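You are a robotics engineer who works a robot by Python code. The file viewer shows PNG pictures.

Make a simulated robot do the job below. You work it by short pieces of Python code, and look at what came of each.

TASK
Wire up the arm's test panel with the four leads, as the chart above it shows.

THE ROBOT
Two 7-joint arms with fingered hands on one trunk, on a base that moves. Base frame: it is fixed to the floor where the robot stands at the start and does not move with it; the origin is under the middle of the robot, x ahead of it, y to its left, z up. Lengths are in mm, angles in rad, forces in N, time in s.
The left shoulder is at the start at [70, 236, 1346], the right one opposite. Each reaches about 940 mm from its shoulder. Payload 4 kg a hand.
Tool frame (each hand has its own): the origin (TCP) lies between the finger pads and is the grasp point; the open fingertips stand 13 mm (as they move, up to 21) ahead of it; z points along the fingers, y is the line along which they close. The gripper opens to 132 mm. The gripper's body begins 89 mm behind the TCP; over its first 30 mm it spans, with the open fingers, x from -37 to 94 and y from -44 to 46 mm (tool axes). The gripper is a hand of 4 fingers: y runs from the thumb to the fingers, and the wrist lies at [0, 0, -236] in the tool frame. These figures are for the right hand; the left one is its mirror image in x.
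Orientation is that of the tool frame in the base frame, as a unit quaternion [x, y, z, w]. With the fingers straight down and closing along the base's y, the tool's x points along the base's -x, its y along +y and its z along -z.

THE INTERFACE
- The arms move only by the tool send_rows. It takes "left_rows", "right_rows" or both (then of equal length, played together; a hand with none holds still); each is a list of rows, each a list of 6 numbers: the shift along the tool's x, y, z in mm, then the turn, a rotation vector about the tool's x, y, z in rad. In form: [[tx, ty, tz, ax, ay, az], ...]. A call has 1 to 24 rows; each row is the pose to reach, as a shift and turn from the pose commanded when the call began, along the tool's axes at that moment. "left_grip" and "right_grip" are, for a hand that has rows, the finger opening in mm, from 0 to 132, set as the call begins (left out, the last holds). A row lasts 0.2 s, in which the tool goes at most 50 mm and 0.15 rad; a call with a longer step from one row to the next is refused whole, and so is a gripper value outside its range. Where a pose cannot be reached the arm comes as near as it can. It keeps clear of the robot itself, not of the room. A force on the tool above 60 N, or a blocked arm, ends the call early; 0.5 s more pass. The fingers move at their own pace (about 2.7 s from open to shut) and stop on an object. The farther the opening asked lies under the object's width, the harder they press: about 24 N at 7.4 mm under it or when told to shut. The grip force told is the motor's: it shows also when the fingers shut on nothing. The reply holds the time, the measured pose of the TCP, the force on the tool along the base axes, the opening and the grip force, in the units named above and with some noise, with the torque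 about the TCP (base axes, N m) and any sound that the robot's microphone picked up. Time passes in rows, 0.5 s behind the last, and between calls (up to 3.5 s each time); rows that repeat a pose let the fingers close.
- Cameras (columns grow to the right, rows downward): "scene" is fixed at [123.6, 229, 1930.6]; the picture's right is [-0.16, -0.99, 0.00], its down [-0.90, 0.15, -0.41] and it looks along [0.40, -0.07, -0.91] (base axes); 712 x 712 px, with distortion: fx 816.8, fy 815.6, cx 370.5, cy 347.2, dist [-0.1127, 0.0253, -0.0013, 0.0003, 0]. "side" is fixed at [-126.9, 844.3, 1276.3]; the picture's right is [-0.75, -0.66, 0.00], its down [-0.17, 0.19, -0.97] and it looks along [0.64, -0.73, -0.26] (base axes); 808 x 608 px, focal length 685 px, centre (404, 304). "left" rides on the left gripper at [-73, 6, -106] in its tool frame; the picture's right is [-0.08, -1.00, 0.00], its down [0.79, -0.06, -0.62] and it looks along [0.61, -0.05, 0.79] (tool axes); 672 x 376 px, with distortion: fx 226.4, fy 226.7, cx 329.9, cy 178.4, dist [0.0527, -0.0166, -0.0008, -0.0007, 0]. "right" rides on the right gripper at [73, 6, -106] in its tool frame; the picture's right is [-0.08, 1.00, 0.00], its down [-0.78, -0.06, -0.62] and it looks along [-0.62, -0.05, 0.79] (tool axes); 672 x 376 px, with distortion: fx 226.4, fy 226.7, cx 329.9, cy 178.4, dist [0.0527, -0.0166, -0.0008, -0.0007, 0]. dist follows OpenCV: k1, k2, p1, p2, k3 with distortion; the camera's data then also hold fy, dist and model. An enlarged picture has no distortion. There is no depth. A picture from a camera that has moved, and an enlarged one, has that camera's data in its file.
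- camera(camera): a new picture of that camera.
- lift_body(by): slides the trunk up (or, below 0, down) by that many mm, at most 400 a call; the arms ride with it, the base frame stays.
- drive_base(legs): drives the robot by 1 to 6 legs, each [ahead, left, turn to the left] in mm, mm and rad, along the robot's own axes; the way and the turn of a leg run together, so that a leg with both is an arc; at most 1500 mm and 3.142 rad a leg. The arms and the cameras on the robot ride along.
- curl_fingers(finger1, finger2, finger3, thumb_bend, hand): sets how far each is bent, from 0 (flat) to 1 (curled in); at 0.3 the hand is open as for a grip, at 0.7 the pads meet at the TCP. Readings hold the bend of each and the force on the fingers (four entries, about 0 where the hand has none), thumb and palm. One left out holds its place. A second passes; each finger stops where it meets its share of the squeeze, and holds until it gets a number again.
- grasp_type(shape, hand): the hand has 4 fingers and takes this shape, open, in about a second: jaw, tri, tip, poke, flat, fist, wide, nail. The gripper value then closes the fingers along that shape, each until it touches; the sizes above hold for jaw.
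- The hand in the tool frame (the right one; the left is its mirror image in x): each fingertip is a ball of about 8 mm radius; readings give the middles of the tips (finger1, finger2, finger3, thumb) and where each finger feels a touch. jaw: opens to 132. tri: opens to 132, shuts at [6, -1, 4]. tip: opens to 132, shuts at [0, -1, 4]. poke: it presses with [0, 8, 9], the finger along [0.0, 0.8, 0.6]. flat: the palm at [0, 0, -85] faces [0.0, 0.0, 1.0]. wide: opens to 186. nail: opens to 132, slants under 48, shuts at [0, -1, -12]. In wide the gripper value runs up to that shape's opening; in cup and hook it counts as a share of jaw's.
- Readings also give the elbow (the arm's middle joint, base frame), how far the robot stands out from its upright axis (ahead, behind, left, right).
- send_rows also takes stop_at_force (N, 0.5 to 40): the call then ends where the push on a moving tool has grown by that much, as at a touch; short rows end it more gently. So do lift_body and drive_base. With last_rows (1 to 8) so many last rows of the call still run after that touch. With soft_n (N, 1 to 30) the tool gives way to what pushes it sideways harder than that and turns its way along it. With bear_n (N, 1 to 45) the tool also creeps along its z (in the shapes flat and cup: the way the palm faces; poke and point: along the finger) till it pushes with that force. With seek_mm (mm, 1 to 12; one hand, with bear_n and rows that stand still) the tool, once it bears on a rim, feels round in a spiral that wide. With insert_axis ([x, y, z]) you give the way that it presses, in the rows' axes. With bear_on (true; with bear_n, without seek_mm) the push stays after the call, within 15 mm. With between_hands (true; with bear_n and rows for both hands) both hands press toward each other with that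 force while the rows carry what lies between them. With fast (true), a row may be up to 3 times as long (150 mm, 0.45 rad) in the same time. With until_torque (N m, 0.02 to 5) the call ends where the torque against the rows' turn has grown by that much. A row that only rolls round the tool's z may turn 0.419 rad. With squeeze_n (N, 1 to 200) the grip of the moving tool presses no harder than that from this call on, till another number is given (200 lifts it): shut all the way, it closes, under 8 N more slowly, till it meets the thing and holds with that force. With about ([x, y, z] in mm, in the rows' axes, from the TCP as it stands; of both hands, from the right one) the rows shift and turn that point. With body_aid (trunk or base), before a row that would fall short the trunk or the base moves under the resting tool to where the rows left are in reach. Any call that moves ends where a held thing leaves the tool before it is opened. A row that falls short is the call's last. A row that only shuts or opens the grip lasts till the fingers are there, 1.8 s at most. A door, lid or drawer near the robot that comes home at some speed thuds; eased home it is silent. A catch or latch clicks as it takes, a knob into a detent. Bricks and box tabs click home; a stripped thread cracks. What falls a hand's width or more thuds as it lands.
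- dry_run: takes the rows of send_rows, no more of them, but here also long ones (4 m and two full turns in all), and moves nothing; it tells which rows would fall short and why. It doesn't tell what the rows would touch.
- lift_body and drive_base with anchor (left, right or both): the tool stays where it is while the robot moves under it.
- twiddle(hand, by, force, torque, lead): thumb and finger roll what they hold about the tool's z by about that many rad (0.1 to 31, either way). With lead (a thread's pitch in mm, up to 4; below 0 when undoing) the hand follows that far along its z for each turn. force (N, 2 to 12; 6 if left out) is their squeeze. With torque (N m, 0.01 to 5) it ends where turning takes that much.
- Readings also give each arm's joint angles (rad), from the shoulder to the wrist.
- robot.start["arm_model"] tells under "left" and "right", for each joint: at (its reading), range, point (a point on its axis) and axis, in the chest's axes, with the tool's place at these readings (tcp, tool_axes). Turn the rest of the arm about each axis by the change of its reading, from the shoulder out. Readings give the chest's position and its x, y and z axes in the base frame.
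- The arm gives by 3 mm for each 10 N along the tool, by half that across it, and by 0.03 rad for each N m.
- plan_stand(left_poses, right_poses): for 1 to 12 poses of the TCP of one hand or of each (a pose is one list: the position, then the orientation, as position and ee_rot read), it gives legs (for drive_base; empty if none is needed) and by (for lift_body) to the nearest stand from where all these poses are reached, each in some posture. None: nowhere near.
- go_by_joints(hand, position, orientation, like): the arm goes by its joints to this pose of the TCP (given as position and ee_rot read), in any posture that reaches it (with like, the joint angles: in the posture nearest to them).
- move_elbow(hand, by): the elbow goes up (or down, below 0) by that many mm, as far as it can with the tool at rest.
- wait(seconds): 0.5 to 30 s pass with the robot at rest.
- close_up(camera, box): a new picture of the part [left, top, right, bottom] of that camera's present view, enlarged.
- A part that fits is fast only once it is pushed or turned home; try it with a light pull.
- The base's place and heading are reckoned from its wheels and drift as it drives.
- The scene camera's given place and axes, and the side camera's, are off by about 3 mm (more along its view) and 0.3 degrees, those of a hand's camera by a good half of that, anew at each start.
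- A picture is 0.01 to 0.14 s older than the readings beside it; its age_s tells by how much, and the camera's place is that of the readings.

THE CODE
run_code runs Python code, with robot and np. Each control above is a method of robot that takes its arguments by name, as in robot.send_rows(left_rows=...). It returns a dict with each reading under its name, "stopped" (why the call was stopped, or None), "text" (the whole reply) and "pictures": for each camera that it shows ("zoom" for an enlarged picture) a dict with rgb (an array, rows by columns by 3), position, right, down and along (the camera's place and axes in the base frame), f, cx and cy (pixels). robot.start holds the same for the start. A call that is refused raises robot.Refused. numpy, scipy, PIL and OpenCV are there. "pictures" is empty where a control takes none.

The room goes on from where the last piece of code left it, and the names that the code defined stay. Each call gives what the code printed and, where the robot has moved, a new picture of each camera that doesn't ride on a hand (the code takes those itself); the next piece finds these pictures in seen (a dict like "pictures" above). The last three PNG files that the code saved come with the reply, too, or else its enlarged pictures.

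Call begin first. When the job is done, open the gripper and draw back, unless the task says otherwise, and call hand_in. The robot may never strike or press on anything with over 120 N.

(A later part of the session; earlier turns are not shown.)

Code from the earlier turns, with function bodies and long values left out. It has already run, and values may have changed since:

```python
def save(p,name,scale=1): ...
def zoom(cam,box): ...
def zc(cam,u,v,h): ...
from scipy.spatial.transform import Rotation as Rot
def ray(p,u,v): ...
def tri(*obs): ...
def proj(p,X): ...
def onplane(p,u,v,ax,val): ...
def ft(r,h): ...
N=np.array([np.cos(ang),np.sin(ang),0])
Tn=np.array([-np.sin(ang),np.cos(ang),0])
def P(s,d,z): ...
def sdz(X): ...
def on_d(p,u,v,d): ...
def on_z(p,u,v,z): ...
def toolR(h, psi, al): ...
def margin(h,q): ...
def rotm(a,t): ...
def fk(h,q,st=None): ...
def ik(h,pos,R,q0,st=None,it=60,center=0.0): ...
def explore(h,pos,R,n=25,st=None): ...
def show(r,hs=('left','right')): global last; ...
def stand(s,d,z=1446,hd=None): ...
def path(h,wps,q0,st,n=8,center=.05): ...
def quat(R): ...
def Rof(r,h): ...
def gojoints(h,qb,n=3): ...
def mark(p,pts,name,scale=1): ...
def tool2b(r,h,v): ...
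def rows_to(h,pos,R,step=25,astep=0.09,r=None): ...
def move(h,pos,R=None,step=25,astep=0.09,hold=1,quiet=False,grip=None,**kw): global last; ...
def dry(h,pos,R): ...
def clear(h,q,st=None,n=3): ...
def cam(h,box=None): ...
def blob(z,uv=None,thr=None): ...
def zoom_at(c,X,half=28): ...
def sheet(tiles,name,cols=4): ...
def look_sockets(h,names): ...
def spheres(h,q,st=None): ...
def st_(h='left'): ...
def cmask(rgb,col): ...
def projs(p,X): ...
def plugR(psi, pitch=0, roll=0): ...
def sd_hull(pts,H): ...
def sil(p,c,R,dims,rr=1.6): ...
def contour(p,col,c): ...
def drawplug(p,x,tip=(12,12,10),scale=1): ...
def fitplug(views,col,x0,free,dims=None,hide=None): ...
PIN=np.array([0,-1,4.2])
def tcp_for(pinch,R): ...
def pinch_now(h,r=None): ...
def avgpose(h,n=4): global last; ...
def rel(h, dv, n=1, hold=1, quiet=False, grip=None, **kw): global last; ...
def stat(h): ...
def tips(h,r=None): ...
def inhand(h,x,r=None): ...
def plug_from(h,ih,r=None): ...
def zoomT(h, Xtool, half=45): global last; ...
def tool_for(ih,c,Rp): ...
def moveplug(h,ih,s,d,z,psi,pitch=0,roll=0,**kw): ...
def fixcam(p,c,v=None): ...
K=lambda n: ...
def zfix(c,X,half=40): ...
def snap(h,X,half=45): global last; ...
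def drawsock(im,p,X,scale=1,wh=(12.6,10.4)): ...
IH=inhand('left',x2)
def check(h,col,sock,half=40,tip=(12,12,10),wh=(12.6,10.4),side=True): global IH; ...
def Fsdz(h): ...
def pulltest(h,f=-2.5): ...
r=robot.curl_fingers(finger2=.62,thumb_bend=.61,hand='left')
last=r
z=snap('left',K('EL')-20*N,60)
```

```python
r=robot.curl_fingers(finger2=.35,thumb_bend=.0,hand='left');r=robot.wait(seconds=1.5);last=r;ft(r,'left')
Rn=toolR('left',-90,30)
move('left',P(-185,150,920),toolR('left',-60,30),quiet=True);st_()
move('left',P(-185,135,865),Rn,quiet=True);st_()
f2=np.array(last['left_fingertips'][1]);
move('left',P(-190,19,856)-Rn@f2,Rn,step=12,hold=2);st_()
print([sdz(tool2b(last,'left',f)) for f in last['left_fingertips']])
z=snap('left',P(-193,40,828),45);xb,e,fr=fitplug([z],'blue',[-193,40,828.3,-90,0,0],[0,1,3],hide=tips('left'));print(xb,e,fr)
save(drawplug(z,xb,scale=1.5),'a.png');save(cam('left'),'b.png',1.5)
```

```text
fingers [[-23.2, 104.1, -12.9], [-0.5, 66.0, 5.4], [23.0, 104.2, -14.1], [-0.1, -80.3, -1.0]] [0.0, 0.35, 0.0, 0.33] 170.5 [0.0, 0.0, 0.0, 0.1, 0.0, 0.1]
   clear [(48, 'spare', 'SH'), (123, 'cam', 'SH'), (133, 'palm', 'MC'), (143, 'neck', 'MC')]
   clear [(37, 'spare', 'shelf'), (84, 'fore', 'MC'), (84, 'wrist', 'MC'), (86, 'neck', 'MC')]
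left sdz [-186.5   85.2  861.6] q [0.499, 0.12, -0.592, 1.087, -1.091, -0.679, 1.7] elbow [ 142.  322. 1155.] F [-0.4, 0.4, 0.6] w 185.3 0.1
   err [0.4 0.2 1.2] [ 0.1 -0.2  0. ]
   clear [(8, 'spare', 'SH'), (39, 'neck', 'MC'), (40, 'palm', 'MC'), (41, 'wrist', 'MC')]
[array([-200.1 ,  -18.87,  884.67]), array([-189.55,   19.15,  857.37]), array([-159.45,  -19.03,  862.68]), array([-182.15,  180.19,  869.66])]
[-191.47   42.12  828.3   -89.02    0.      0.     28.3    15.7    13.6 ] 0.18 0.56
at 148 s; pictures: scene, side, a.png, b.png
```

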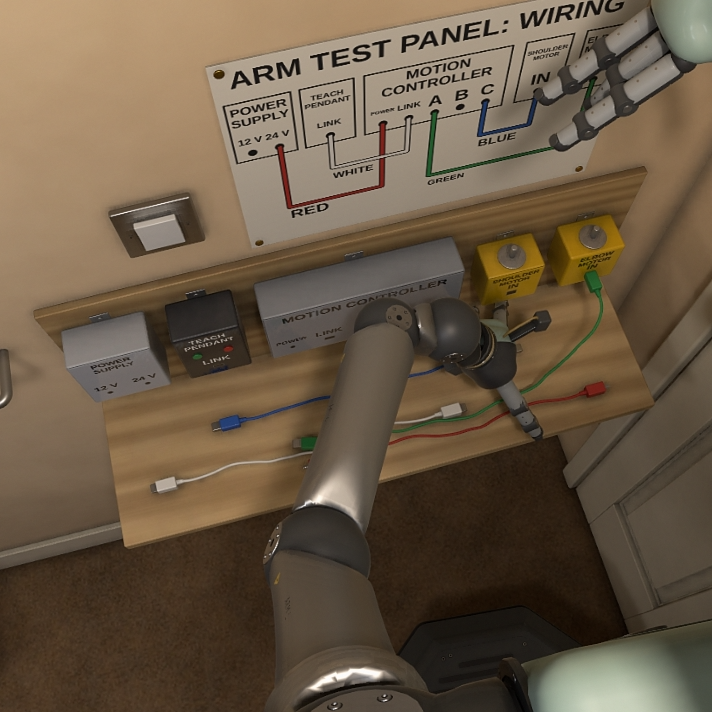

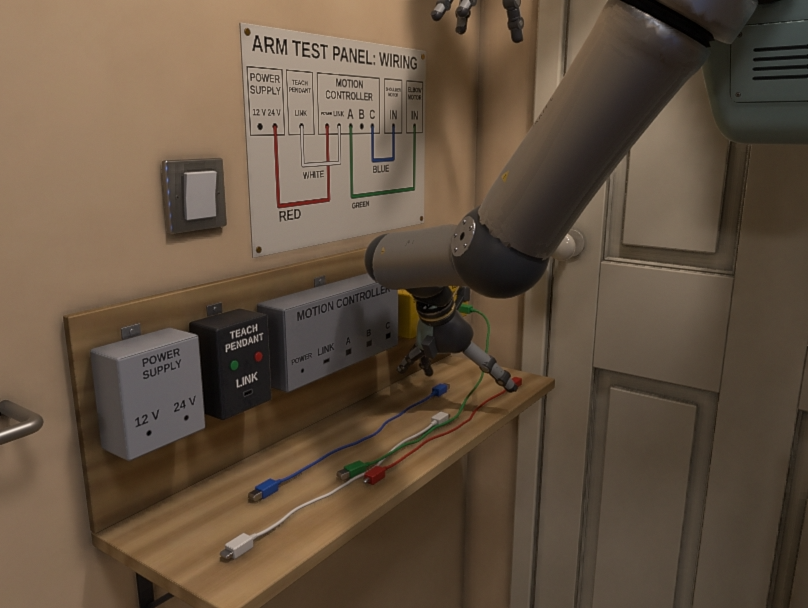

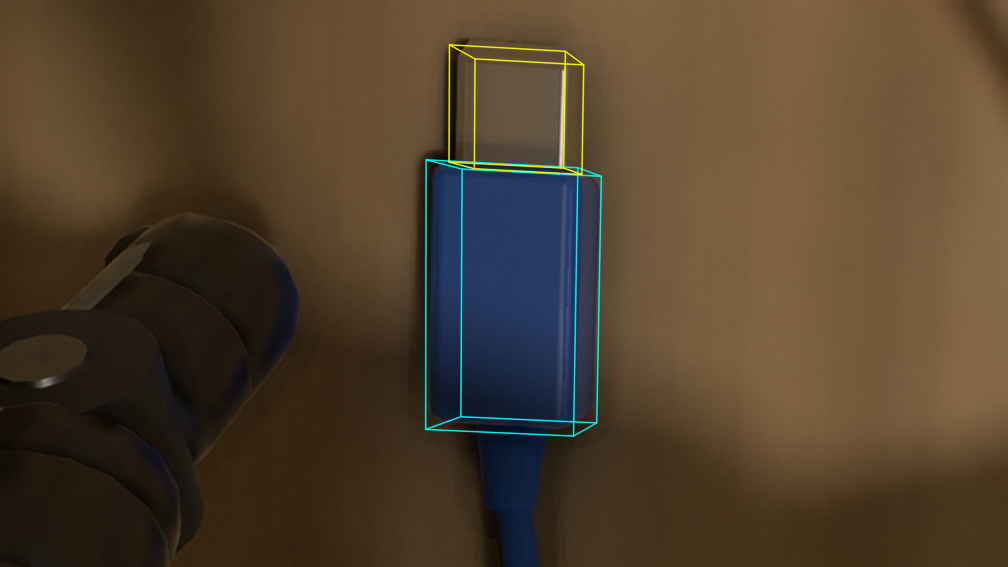

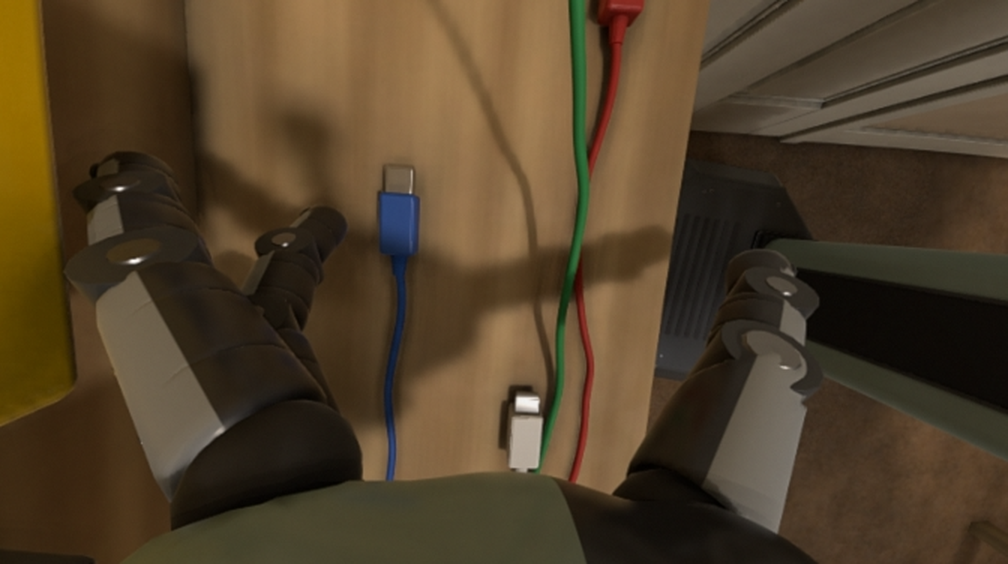

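```python
def f2now(h='left'): return sdz(tool2b(last,h,last[h+'_fingertips'][1])).round(1)
rel('left',(2.5,2,-17),n=4,hold=1);print(f2now())
rel('left',(0,0,-12),n=12,hold=0,stop_at_force=2.5);print(f2now())
rel('left',(0,0,1.0),n=1,hold=1);print(f2now())
rel('left',(0,20,0),n=10,hold=1);print(f2now())
save(cam('left'),'a.png',1.5)
```

```text
pinch [-187.4   88.5  838.8] F(s,d,z) [ 0.1 -0.4 -0.3] w 185.3 g 0.1 ff [0.0, 0.0, 0.0, 0.0, 0.0, 0.0]  
[-188.4   21.5  838.1]
pinch [-188.1   88.3  830. ] F(s,d,z) [-0.1  0.3  0. ] w 185.3 g 0.1 ff [0.1, 0.5, 0.0, 0.1, 0.0, 0.0] STOP stopped in row 12 (left hand): the force on the tool changed by as much as was asked; the 
   >> left_touch: [-, [4.8, 71.3, 12.9], -, -]
[-189.1   21.3  829.4]
pinch [-187.8   86.8  829.5] F(s,d,z) [ 0.1 -0.8 -0.4] w 185.3 g 0.2 ff [0.0, 0.0, 0.0, 0.1, 0.0, 0.1]  
[-187.3   20.7  828.8]
pinch [-187.8  108.1  832. ] F(s,d,z) [-0.2  0.6 -1. ] w 185.3 g 0.0 ff [0.0, 0.1, 0.1, 0.0, 0.0, 0.0]  
[-187.6   41.2  831.6]
at 155 s; pictures: scene, side, a.png
```

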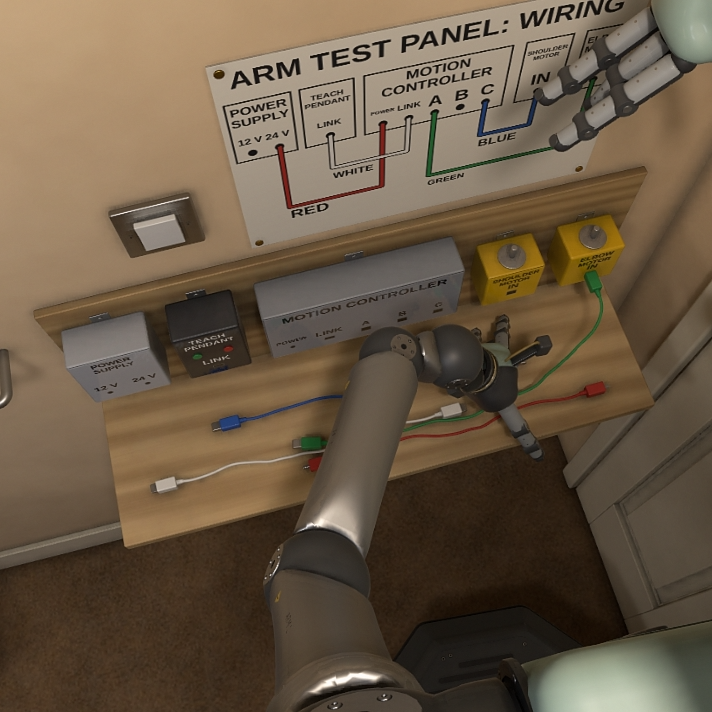

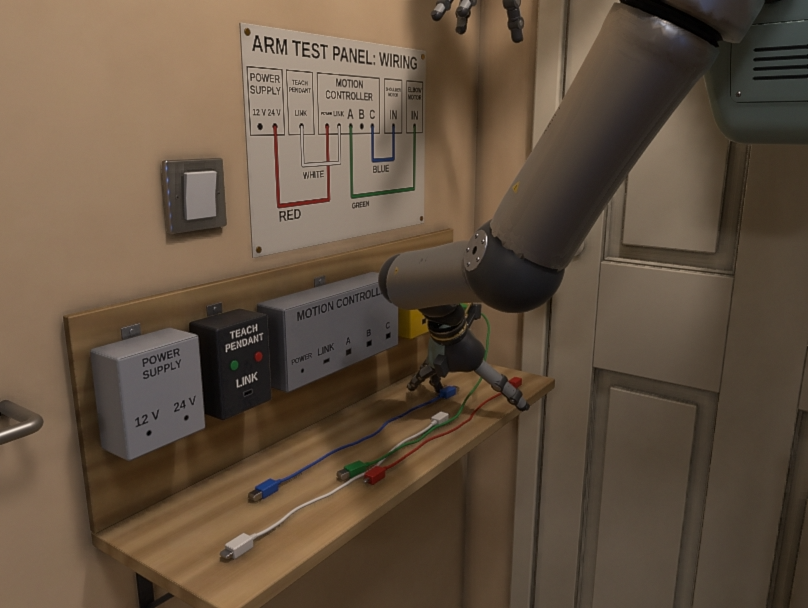

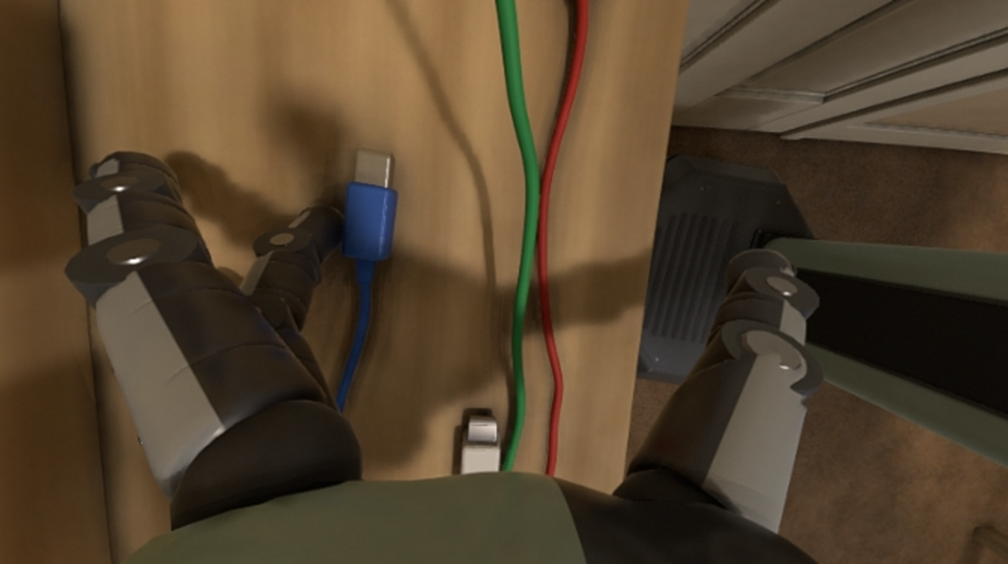

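```python
rel('left',(0,-2,-.5),n=1,hold=0);rel('left',(5,0,0),n=2,hold=0);rel('left',(0,20,0),n=10,hold=1);print(f2now())
rel('left',(0,-6,0),n=2,hold=0);rel('left',(0,0,25),n=4,hold=2)
z=snap('left',P(-191,76,828),45);xb,e,fr=fitplug([z],'blue',[-191,76,828.3,-90,0,0],[0,1,3],hide=tips('left'));print(xb,e,fr)
save(drawplug(z,xb,scale=1.5),'a.png');save(cam('left'),'b.png',1.5)
```

```text
pinch [-187.8  106.2  831.2] F(s,d,z) [-0.4 -0.4  0.1] w 185.3 g 0.1 ff [0.0, 0.1, 0.0, 0.1, 0.0, 0.1]  
pinch [-182.2  106.9  830.4] F(s,d,z) [-1.   0.2  0.8] w 185.3 g 0.2 ff [0.1, 0.0, 0.0, 0.0, 0.0, 0.0]  
pinch [-182.6  125.7  830.8] F(s,d,z) [-0.1  0.9  0.4] w 185.3 g 0.0 ff [0.0, 0.1, 0.1, 0.1, 0.0, 0.1]  
[-182.4   58.8  830.4]
pinch [-181.7  120.   831. ] F(s,d,z) [-0.8  0.4 -1. ] w 185.3 g 0.2 ff [0.0, 0.0, 0.0, 0.0, 0.0, 0.0]  
pinch [-180.7  121.4  855.7] F(s,d,z) [ 0.5 -0.7  0.6] w 185.3 g 0.0 ff [0.0, 0.0, 0.0, 0.0, 0.1, 0.0]  
[-189.84   76.03  828.3   -98.77    0.      0.     28.3    15.7    13.6 ] 0.14 0.87
at 162 s; pictures: scene, side, a.png, b.png
```

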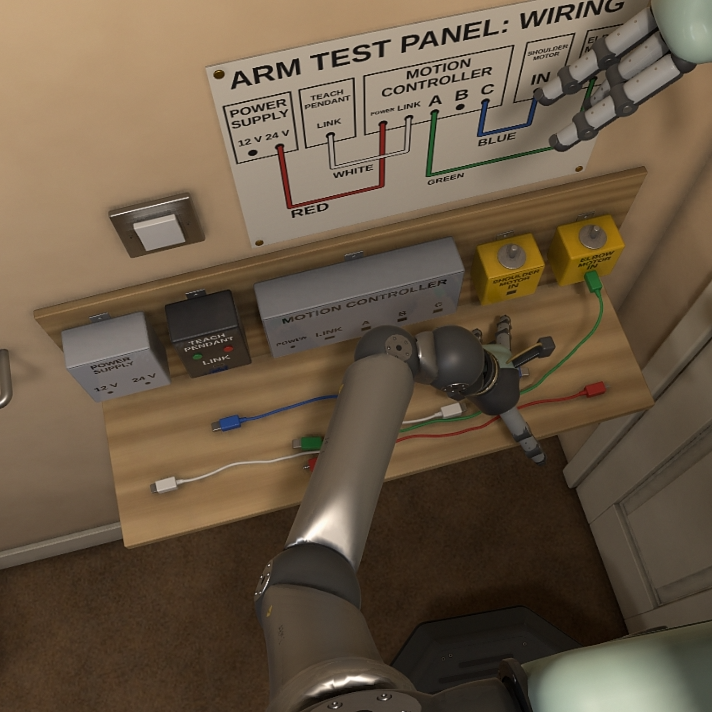

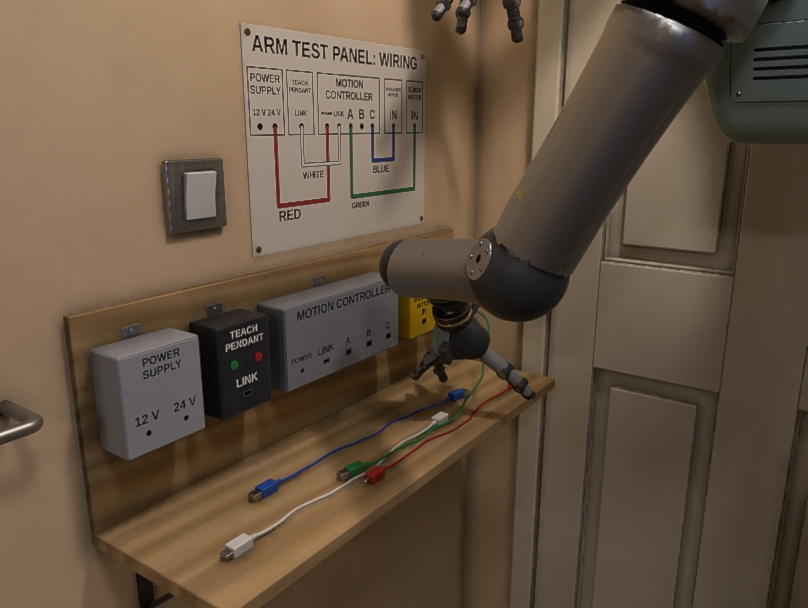

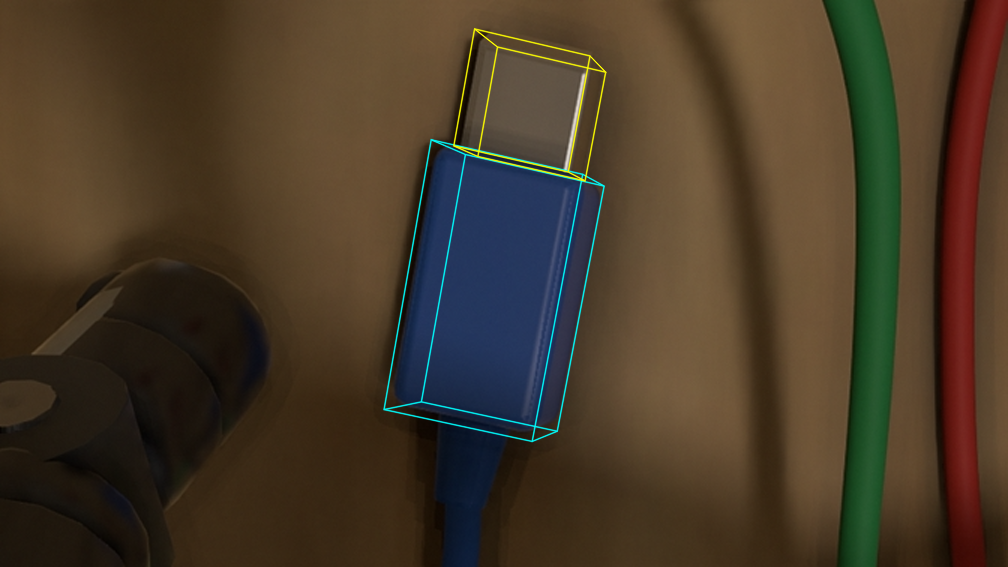

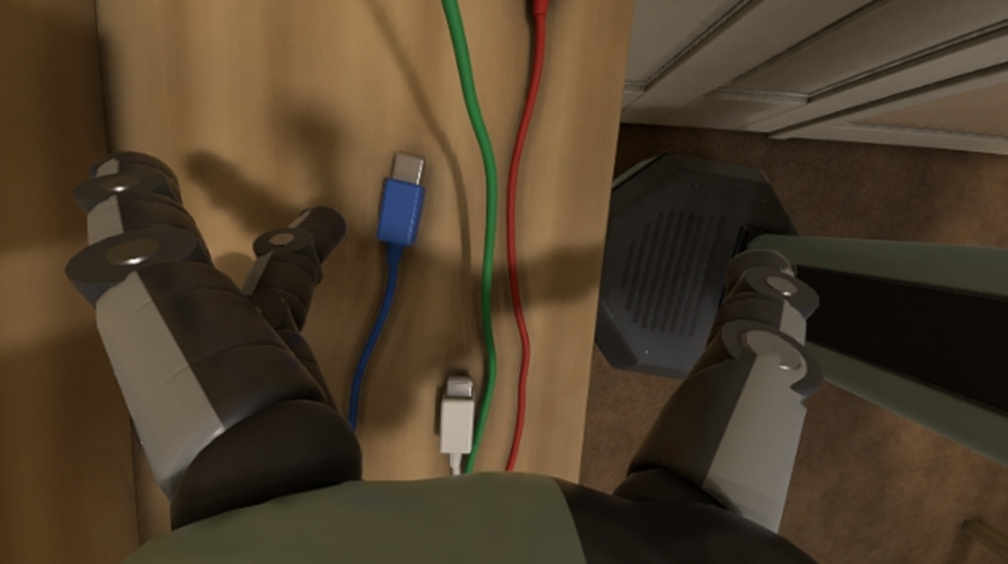

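```python
def to_tip(h,w=30):
    global last
    last=robot.grasp_type(shape='tip',hand=h)
    last=robot.send_rows(**{h+'_rows':[[0]*6],h+'_grip':w})
    for i in range(3):
        if abs(last[h+'_gripper_width']-w)<4:break
        last=robot.wait(seconds=1)
    ft(last,h)
def grasp_pose(h,x,z,al=35,yaw=3,back=4.5):
    R=toolR(h,x[3]+(yaw if h=='left' else -yaw),al);pin=P(x[0],x[1],z)-plugR(x[3])[:,0]*back
    return tcp_for(pin,R),R
def predict(h,pos,R):
    T,A,_,_=fk(h,last[h+'_joint angles']);off=T-np.array(last[h+'_position'])
    q,e=ik(h,pos+off,R,last[h+'_joint angles']);return q,round(e,4),clear(h,q,n=4)
rel('left',(0,0,14),n=2,hold=0)
to_tip('left')
pos,R=grasp_pose('left',xb,848,yaw=4);print(predict('left',pos,R))
move('left',pos+[-25,0,8],R,step=12,quiet=True);st_()
move('left',pos,R,step=8,hold=2);st_()
z=snap('left',P(*xb[:3]),45);xb,e,fr=fitplug([z],'blue',xb,[0,1,3],hide=tips('left'));print(xb,e,fr);stat('left')
save(drawplug(z,xb,scale=1.5),'a.png')
```

```text
pinch [-181.7  120.7  870.1] F(s,d,z) [-0.3  0.7  0.6] w 185.3 g 0.1 ff [0.1, 0.0, 0.0, 0.0, 0.0, 0.0]  
tip [[-22.9, 101.8, -11.8], [-0.5, 21.8, 4.7], [23.0, 102.7, -11.5], [0.1, -23.8, 3.0]] [0.01, 0.62, 0.0, 0.6] 30.4 [0.1, 0.0, 0.0, 0.2, 0.1, 0.0]
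(array([ 0.56,  0.11, -0.57,  0.9 , -1.1 , -0.52,  1.53]), np.float64(0.0), [(8, 'spare', 'SH'), (15, 'wrist', 'MC'), (17, 'neck', 'MC'), (21, 'fore', 'MC')])
   clear [(20, 'spare', 'SH'), (40, 'wrist', 'MC'), (42, 'fore', 'MC'), (42, 'neck', 'MC')]
left sdz [-183.8   74.4  851. ] q [0.559, 0.11, -0.571, 0.911, -1.108, -0.531, 1.536] elbow [ 138.  305. 1166.] F [-0.5, -0.8, 0.3] w 30.9 0.0
   err [-0.7  0.3 -0.4] [0.1 0.2 0.1]
   clear [(6, 'spare', 'SH'), (15, 'wrist', 'MC'), (17, 'neck', 'MC'), (21, 'fore', 'MC')]
[-190.43   76.57  828.3   -98.54    0.      0.     28.3    15.7    13.6 ] 0.07 0.93
pinch [-185.8   75.3  847.5] F(s,d,z) [ 0.5 -0.1  0.3] w 30.9 g 0.0 ff [0.1, 0.0, 0.0, 0.0, 0.0, 0.0]
at 170 s; pictures: scene, side, a.png
```

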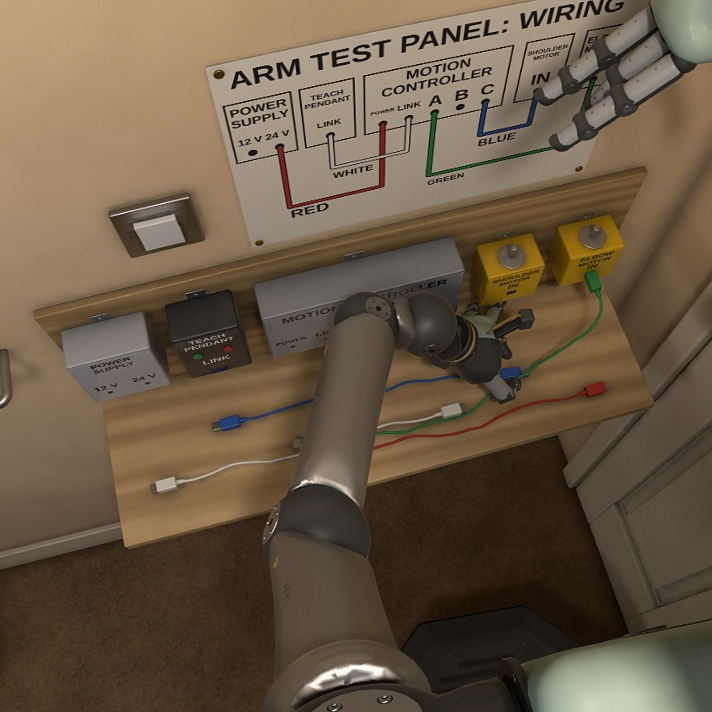

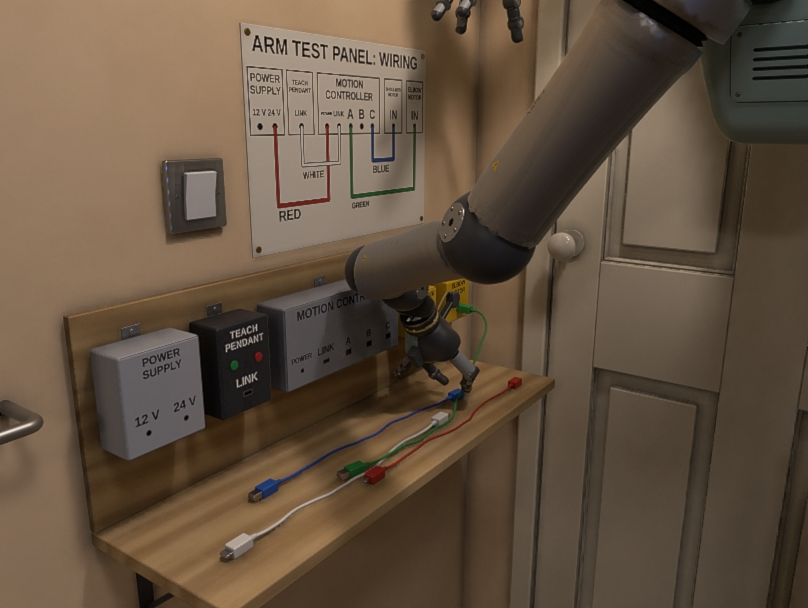

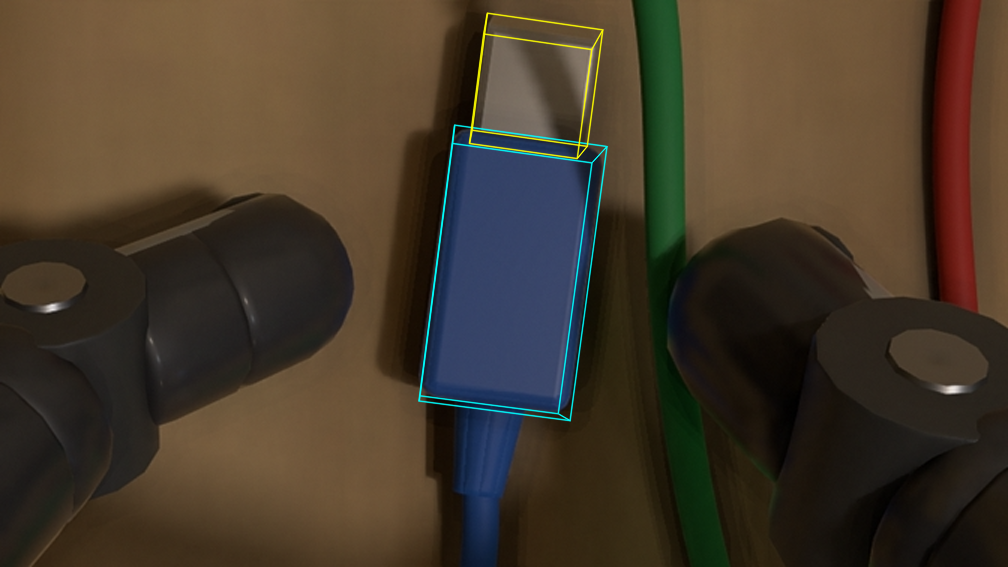

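```python
rel('left',(0,64,1),n=10,hold=1)
save(cam('left'),'a.png',1.5)
rel('left',(45,-8,22),n=6,hold=2);st_()
save(cam('left'),'b.png',1.5)
```

```text
pinch [-186.3  139.   850.3] F(s,d,z) [0.2 1.2 0.7] w 30.9 g 0.0 ff [0.1, 0.1, 0.1, 0.0, 0.0, 0.0]  
pinch [-140.9  131.3  871.1] F(s,d,z) [-0.2 -0.3  0.4] w 30.9 g 0.0 ff [0.1, 0.1, 0.0, 0.0, 0.0, 0.0]  
   clear [(31, 'spare', 'SH'), (72, 'fore', 'MC'), (72, 'wrist', 'MC'), (74, 'neck', 'MC')]
at 174 s; pictures: scene, side, a.png, b.png
```

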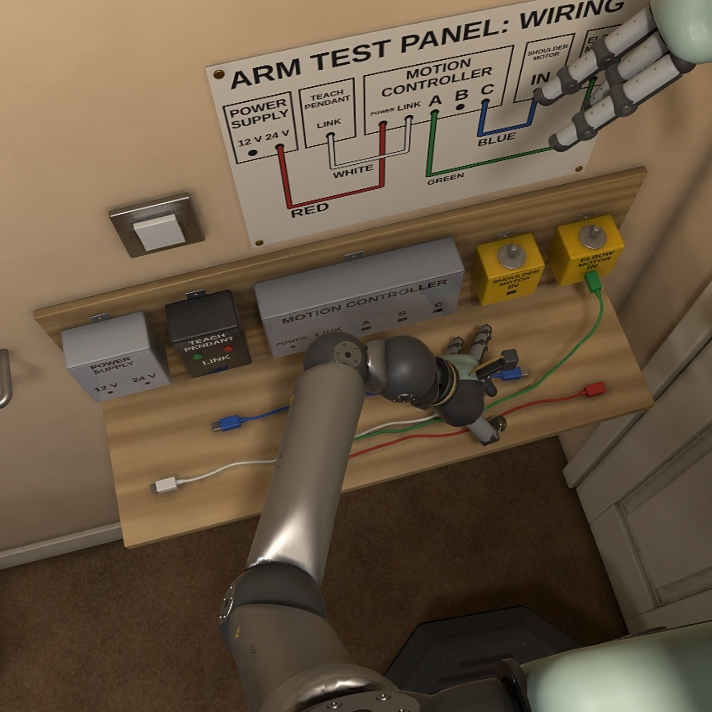

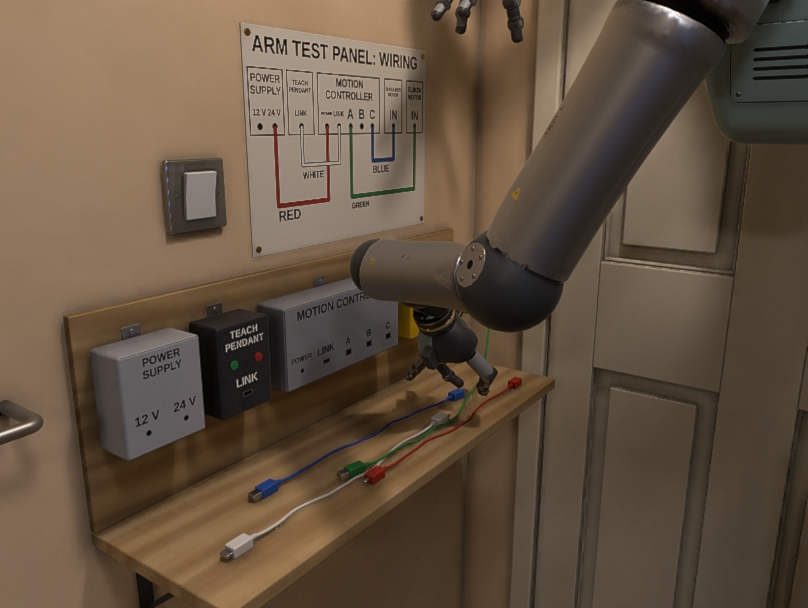

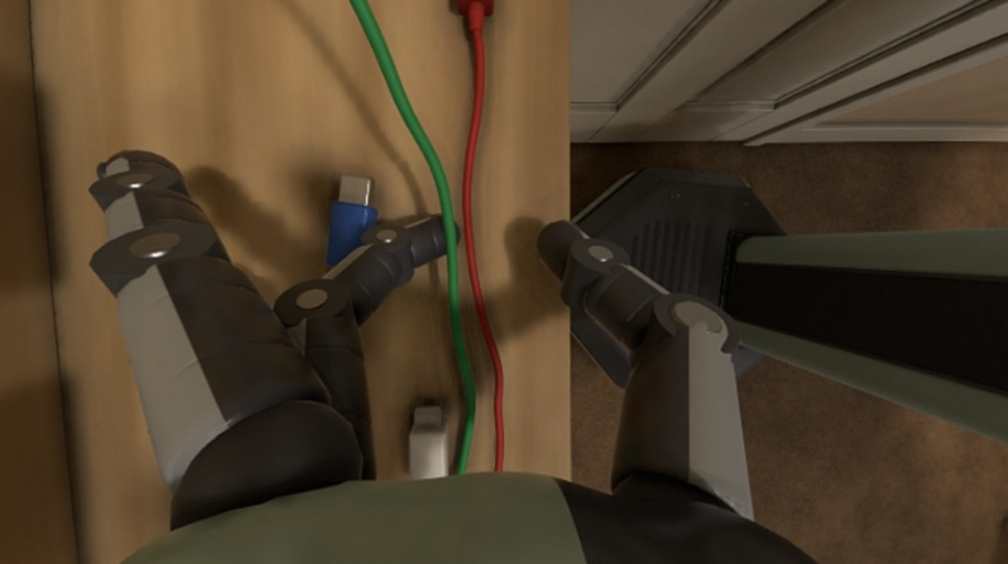

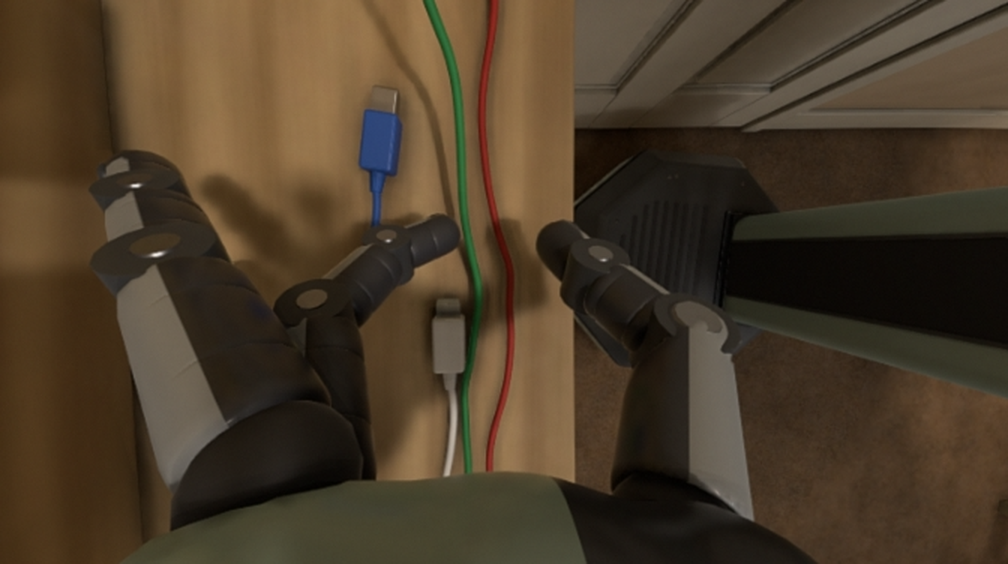

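```python
Rg=grasp_pose('left',xb,848,yaw=4)[1]
for wp in [(-125,100,866),(-125,82,855),(-135,76,847)]:
    pos=tcp_for(P(*wp),Rg);print(predict('left',pos,Rg)[1:])
    if predict('left',pos,Rg)[2][0][0]<2:break
    move('left',pos,Rg,step=8,quiet=True);stat('left')
save(cam('left'),'b.png',1.5)
```

```text
(np.float64(0.0), [(16, 'spare', 'MC'), (43, 'neck', 'MC'), (43, 'wrist', 'MC'), (48, 'fore', 'MC')])
pinch [-124.4  100.9  866.4] F(s,d,z) [ 0.   0.3 -0.6] w 30.9 g 0.1 ff [0.1, 0.1, 0.0, 0.0, 0.1, 0.0]  
(np.float64(0.0), [(7, 'spare', 'MC'), (21, 'wrist', 'MC'), (23, 'neck', 'MC'), (28, 'palm', 'MC')])
pinch [-125.8   81.6  855. ] F(s,d,z) [ 0.1  0.3 -0.4] w 30.9 g 0.1 ff [0.0, 0.0, 0.0, 0.0, 0.0, 0.1]  
(np.float64(0.0), [(9, 'spare', 'MC'), (15, 'wrist', 'MC'), (17, 'neck', 'MC'), (22, 'fore', 'MC')])
pinch [-135.1   75.6  846.5] F(s,d,z) [0.  0.2 0.2] w 30.9 g 0.1 ff [0.0, 0.1, 0.1, 0.0, 0.1, 0.0]
at 177 s; pictures: scene, side, b.png
```

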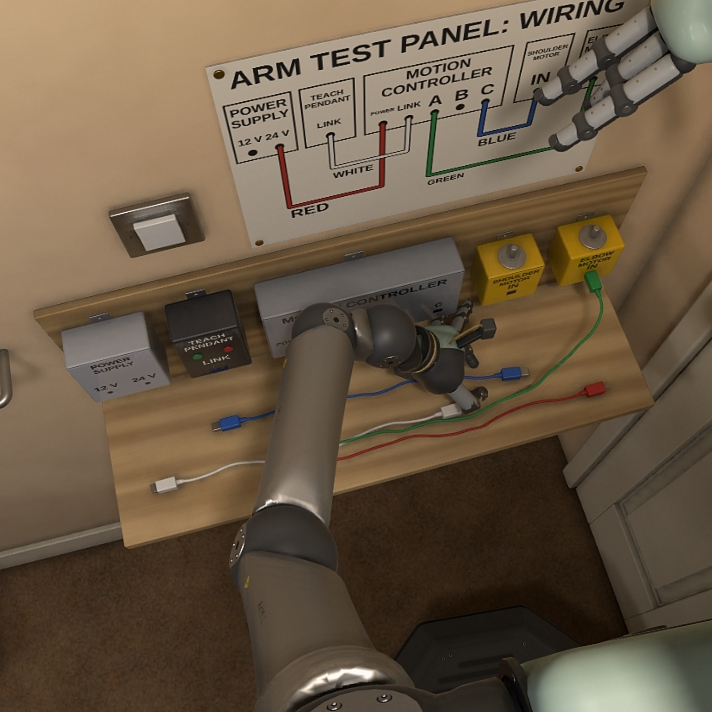

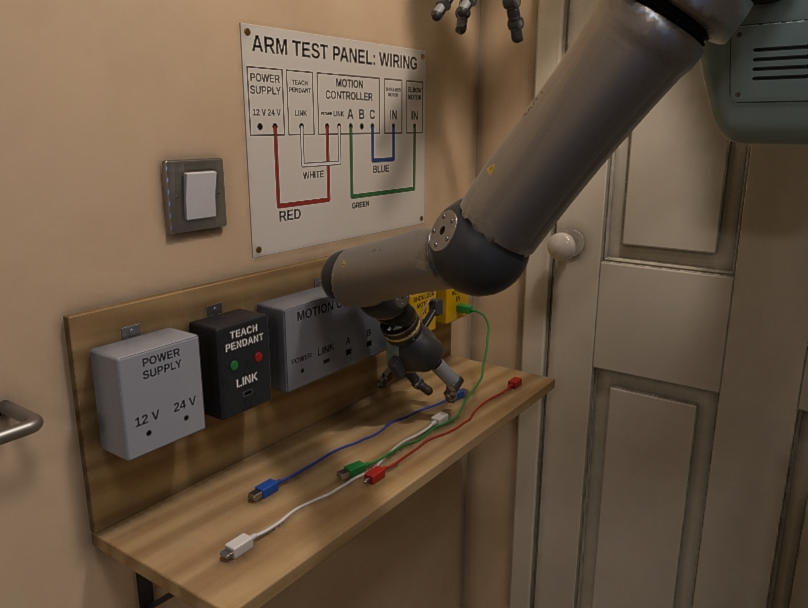

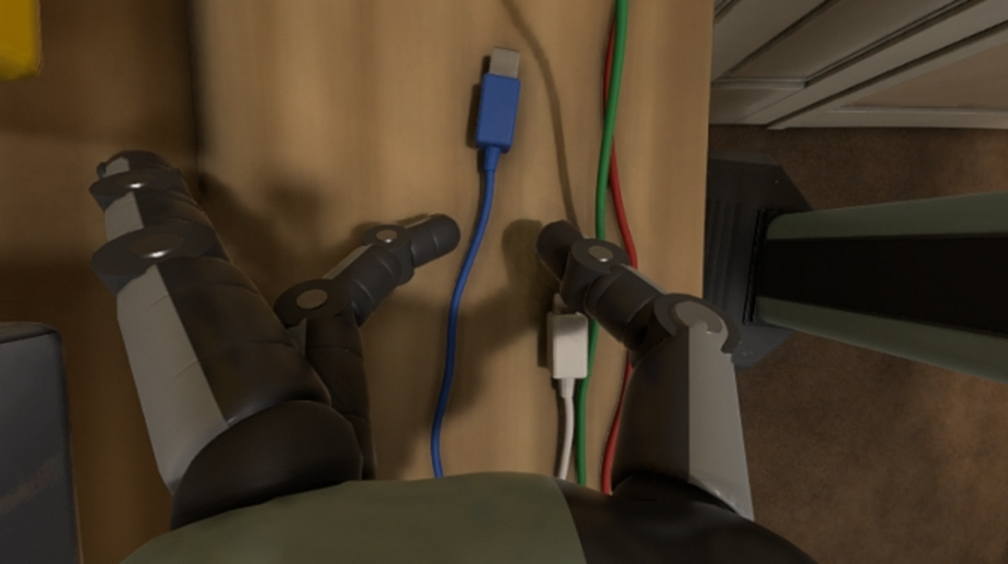

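```python
def descend(h,col,x,al=35,yaw=3,back=4.5,zh=840):
    pos,R=grasp_pose(h,x,zh,al,yaw,back);move(h,pos,R,step=8,hold=2,quiet=True);stat(h)
    z=snap(h,P(*x[:3]),45)
    # use the picture's own pose for both the plug and the pinch, so that the reading's noise drops out
    x,e,fr=fitplug([z],col,x,[0,1,3],hide=tips(h));print('plug',x[:6],e,fr)
    pin=pin_from_cam(h,z);want=P(x[0],x[1],0)-plugR(x[3])[:,0]*back
    dv=sdz(want)-sdz(pin);print('shift',dv[:2])
    rel(h,(dv[0],dv[1],0),n=1,hold=1,quiet=True)
    rel(h,(0,0,-14),n=14,hold=0,stop_at_force=2.5)
    z=snap(h,P(*x[:3]),45);x,e,fr=fitplug([z],col,x,[0,1,3],hide=tips(h));print('plug',x[:6],e,fr)
    save(drawplug(z,x,scale=1.5),'a.png');return x
def cam_tool(h):
    sg=1 if h=='right' else -1
    al=np.array([-.615*sg,-.048,.787]);rt=np.array([-.078,.997*sg,0]);al/=np.linalg.norm(al);rt-=al*(rt@al);rt/=np.linalg.norm(rt)
    return np.array([73*sg,6,-106.]),np.array([rt,np.cross(al,rt),al]).T
def toolpose_from_cam(h,z):
    c,B=cam_tool(h);W=np.array([z['right'],z['down'],z['along']]).T;R=Rot.from_matrix(W@B.T).as_matrix()
    return np.array(z['position'])-R@c,R
def pin_from_cam(h,z):
    T,R=toolpose_from_cam(h,z);return T+R@PIN
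T,R=toolpose_from_cam('left',robot.start['pictures']['left']);print(T-robot.start['left_position'],np.degrees(Rot.from_matrix(R.T@Rof(robot.start,'left')).as_rotvec()))
T,R=toolpose_from_cam('right',robot.start['pictures']['right']);print(T-robot.start['right_position'],np.degrees(Rot.from_matrix(R.T@Rof(robot.start,'right')).as_rotvec()))
xb=descend('left','blue',xb,yaw=4)
```

```text
[ 0.04  0.2  -0.55] [-0.05  0.08  0.01]
[-0.77 -0.9   0.55] [0.06 0.07 0.08]
pinch [-184.3   76.   840.4] F(s,d,z) [-0.2  0.2 -0.6] w 30.9 g 0.0 ff [0.1, 0.0, 0.0, 0.0, 0.0, 0.0]  
plug [-189.43   75.75  828.3   -98.55    0.      0.  ] 0.05 0.93
shift [-0.39 -0.13]
pinch [-185.    74.4  831.4] F(s,d,z) [ 0.2 -0.   2.1] w 29.0 g 0.2 ff [0.0, 0.0, 0.0, 0.0, 1.9, 0.0] STOP stopped in row 12 (left hand): the force on the tool changed by as much as was asked; the 
   >> left_touch: [-, -, -, [5.5, -28.2, 14.6]]
plug [-189.41   77.1   828.3   -98.62    0.      0.  ] 0.1 0.93
at 184 s; pictures: scene, side, a.png
```

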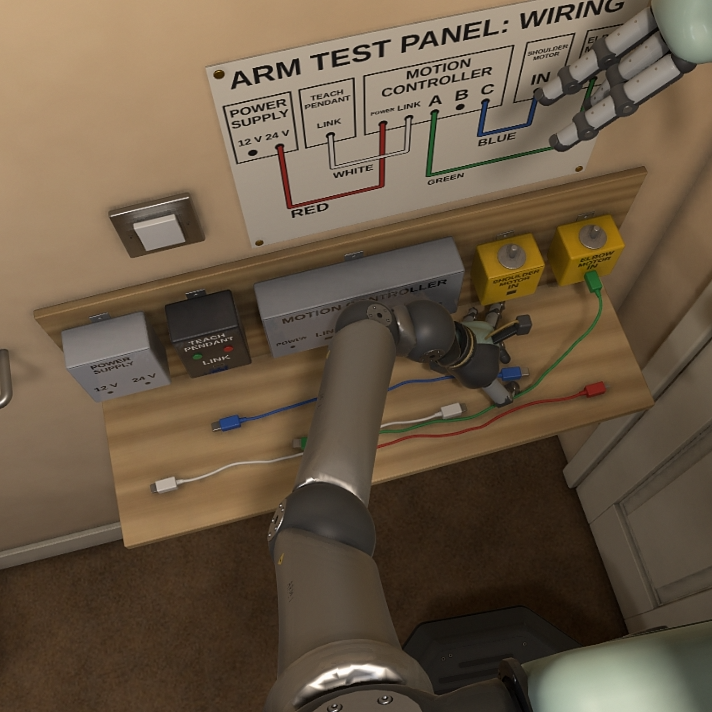

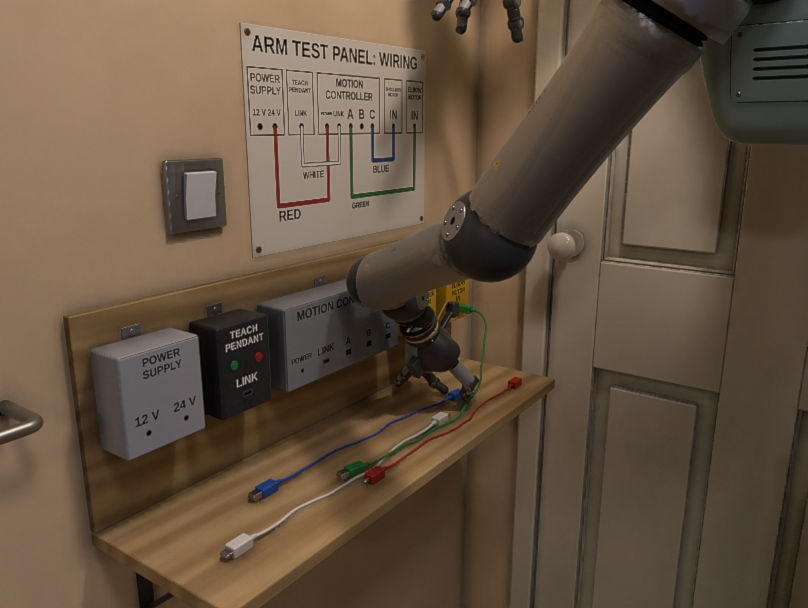

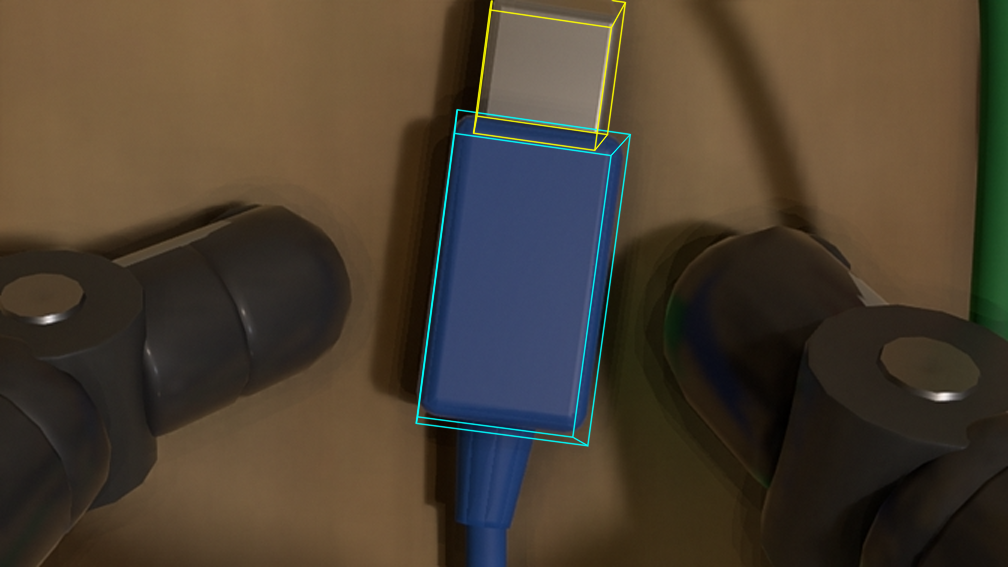

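```python
def inhand_cam(h,x,z):
    T,R=toolpose_from_cam(h,z);return R.T@(P(*x[:3])-T),R.T@plugR(*x[3:6])
def plug_from_cam(h,ih,z):
    T,R=toolpose_from_cam(h,z);return plug_from(h,ih,{h+'_position':T,h+'_ee_rot':quat(R)})
def close_on(h,col,x,sq=16,lift=14):
    global last,IH
    rel(h,(0,0,0.3),hold=2,grip=21,quiet=True)
    rel(h,(0,0,0),hold=5,grip=0,squeeze_n=sq)
    last=robot.curl_fingers(finger1=0,finger3=0,hand=h);last=robot.wait(seconds=.5);stat(h);ft(last,h)
    z=snap(h,P(*x[:3]),45);T,R=toolpose_from_cam(h,z);x=x.copy();x[2]=(T+R@PIN)[2]-3.3
    x,e,fr=fitplug([z],col,x,[0,1,3],hide=tips(h));print('plug',x[:6],e,fr)
    IH=inhand_cam(h,x,z);print('in hand',IH[0]);save(drawplug(z,x,scale=1.5),'a.png')
    rel(h,(0,0,lift),n=4,hold=1)
    return x
xb=close_on('left','blue',xb)
save(cam('left'),'b.png',1.5)
```

```text
pinch [-185.6   74.2  832.7] F(s,d,z) [ 0.8 -1.6  1.9] w 9.3 g 15.9 ff [0.0, 15.3, 3.0, 0.0, 15.2, 0.0]  
   >> left_touch: [-, [0.2, 9.6, 5.2], [27.0, 90.2, 1.9], [1.0, -6.7, 4.0]]
pinch [-186.6   76.5  831.5] F(s,d,z) [-0.7 -0.1  1.1] w 103.3 g 16.2 ff [0.1, 16.1, 0.0, 0.0, 16.7, 0.0]  
   >> left_touch: [-, [0.0, 9.4, 5.0], -, [-0.4, -7.2, 4.1]]
fingers [[-22.8, 102.8, -13.1], [0.2, 14.2, 5.1], [22.8, 103.1, -13.0], [0.0, -14.1, 4.2]] [0.02, 0.66, 0.0, 0.67] 103.3 [0.1, 16.1, 0.0, 0.0, 16.7, 0.0]
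plug [-190.09   76.21  829.56  -98.77    0.      0.  ] 0.07 0.88
in hand [-0.57 -0.13  8.63]
pinch [-185.9   76.3  846.5] F(s,d,z) [-0.4  0.1 -1. ] w 103.7 g 15.5 ff [0.1, 16.2, 0.0, 0.1, 16.1, 0.0]  
   >> left_touch: [-, [0.1, 9.1, 4.2], -, [0.4, -7.3, 4.6]]
at 191 s; pictures: scene, side, a.png, b.png
```

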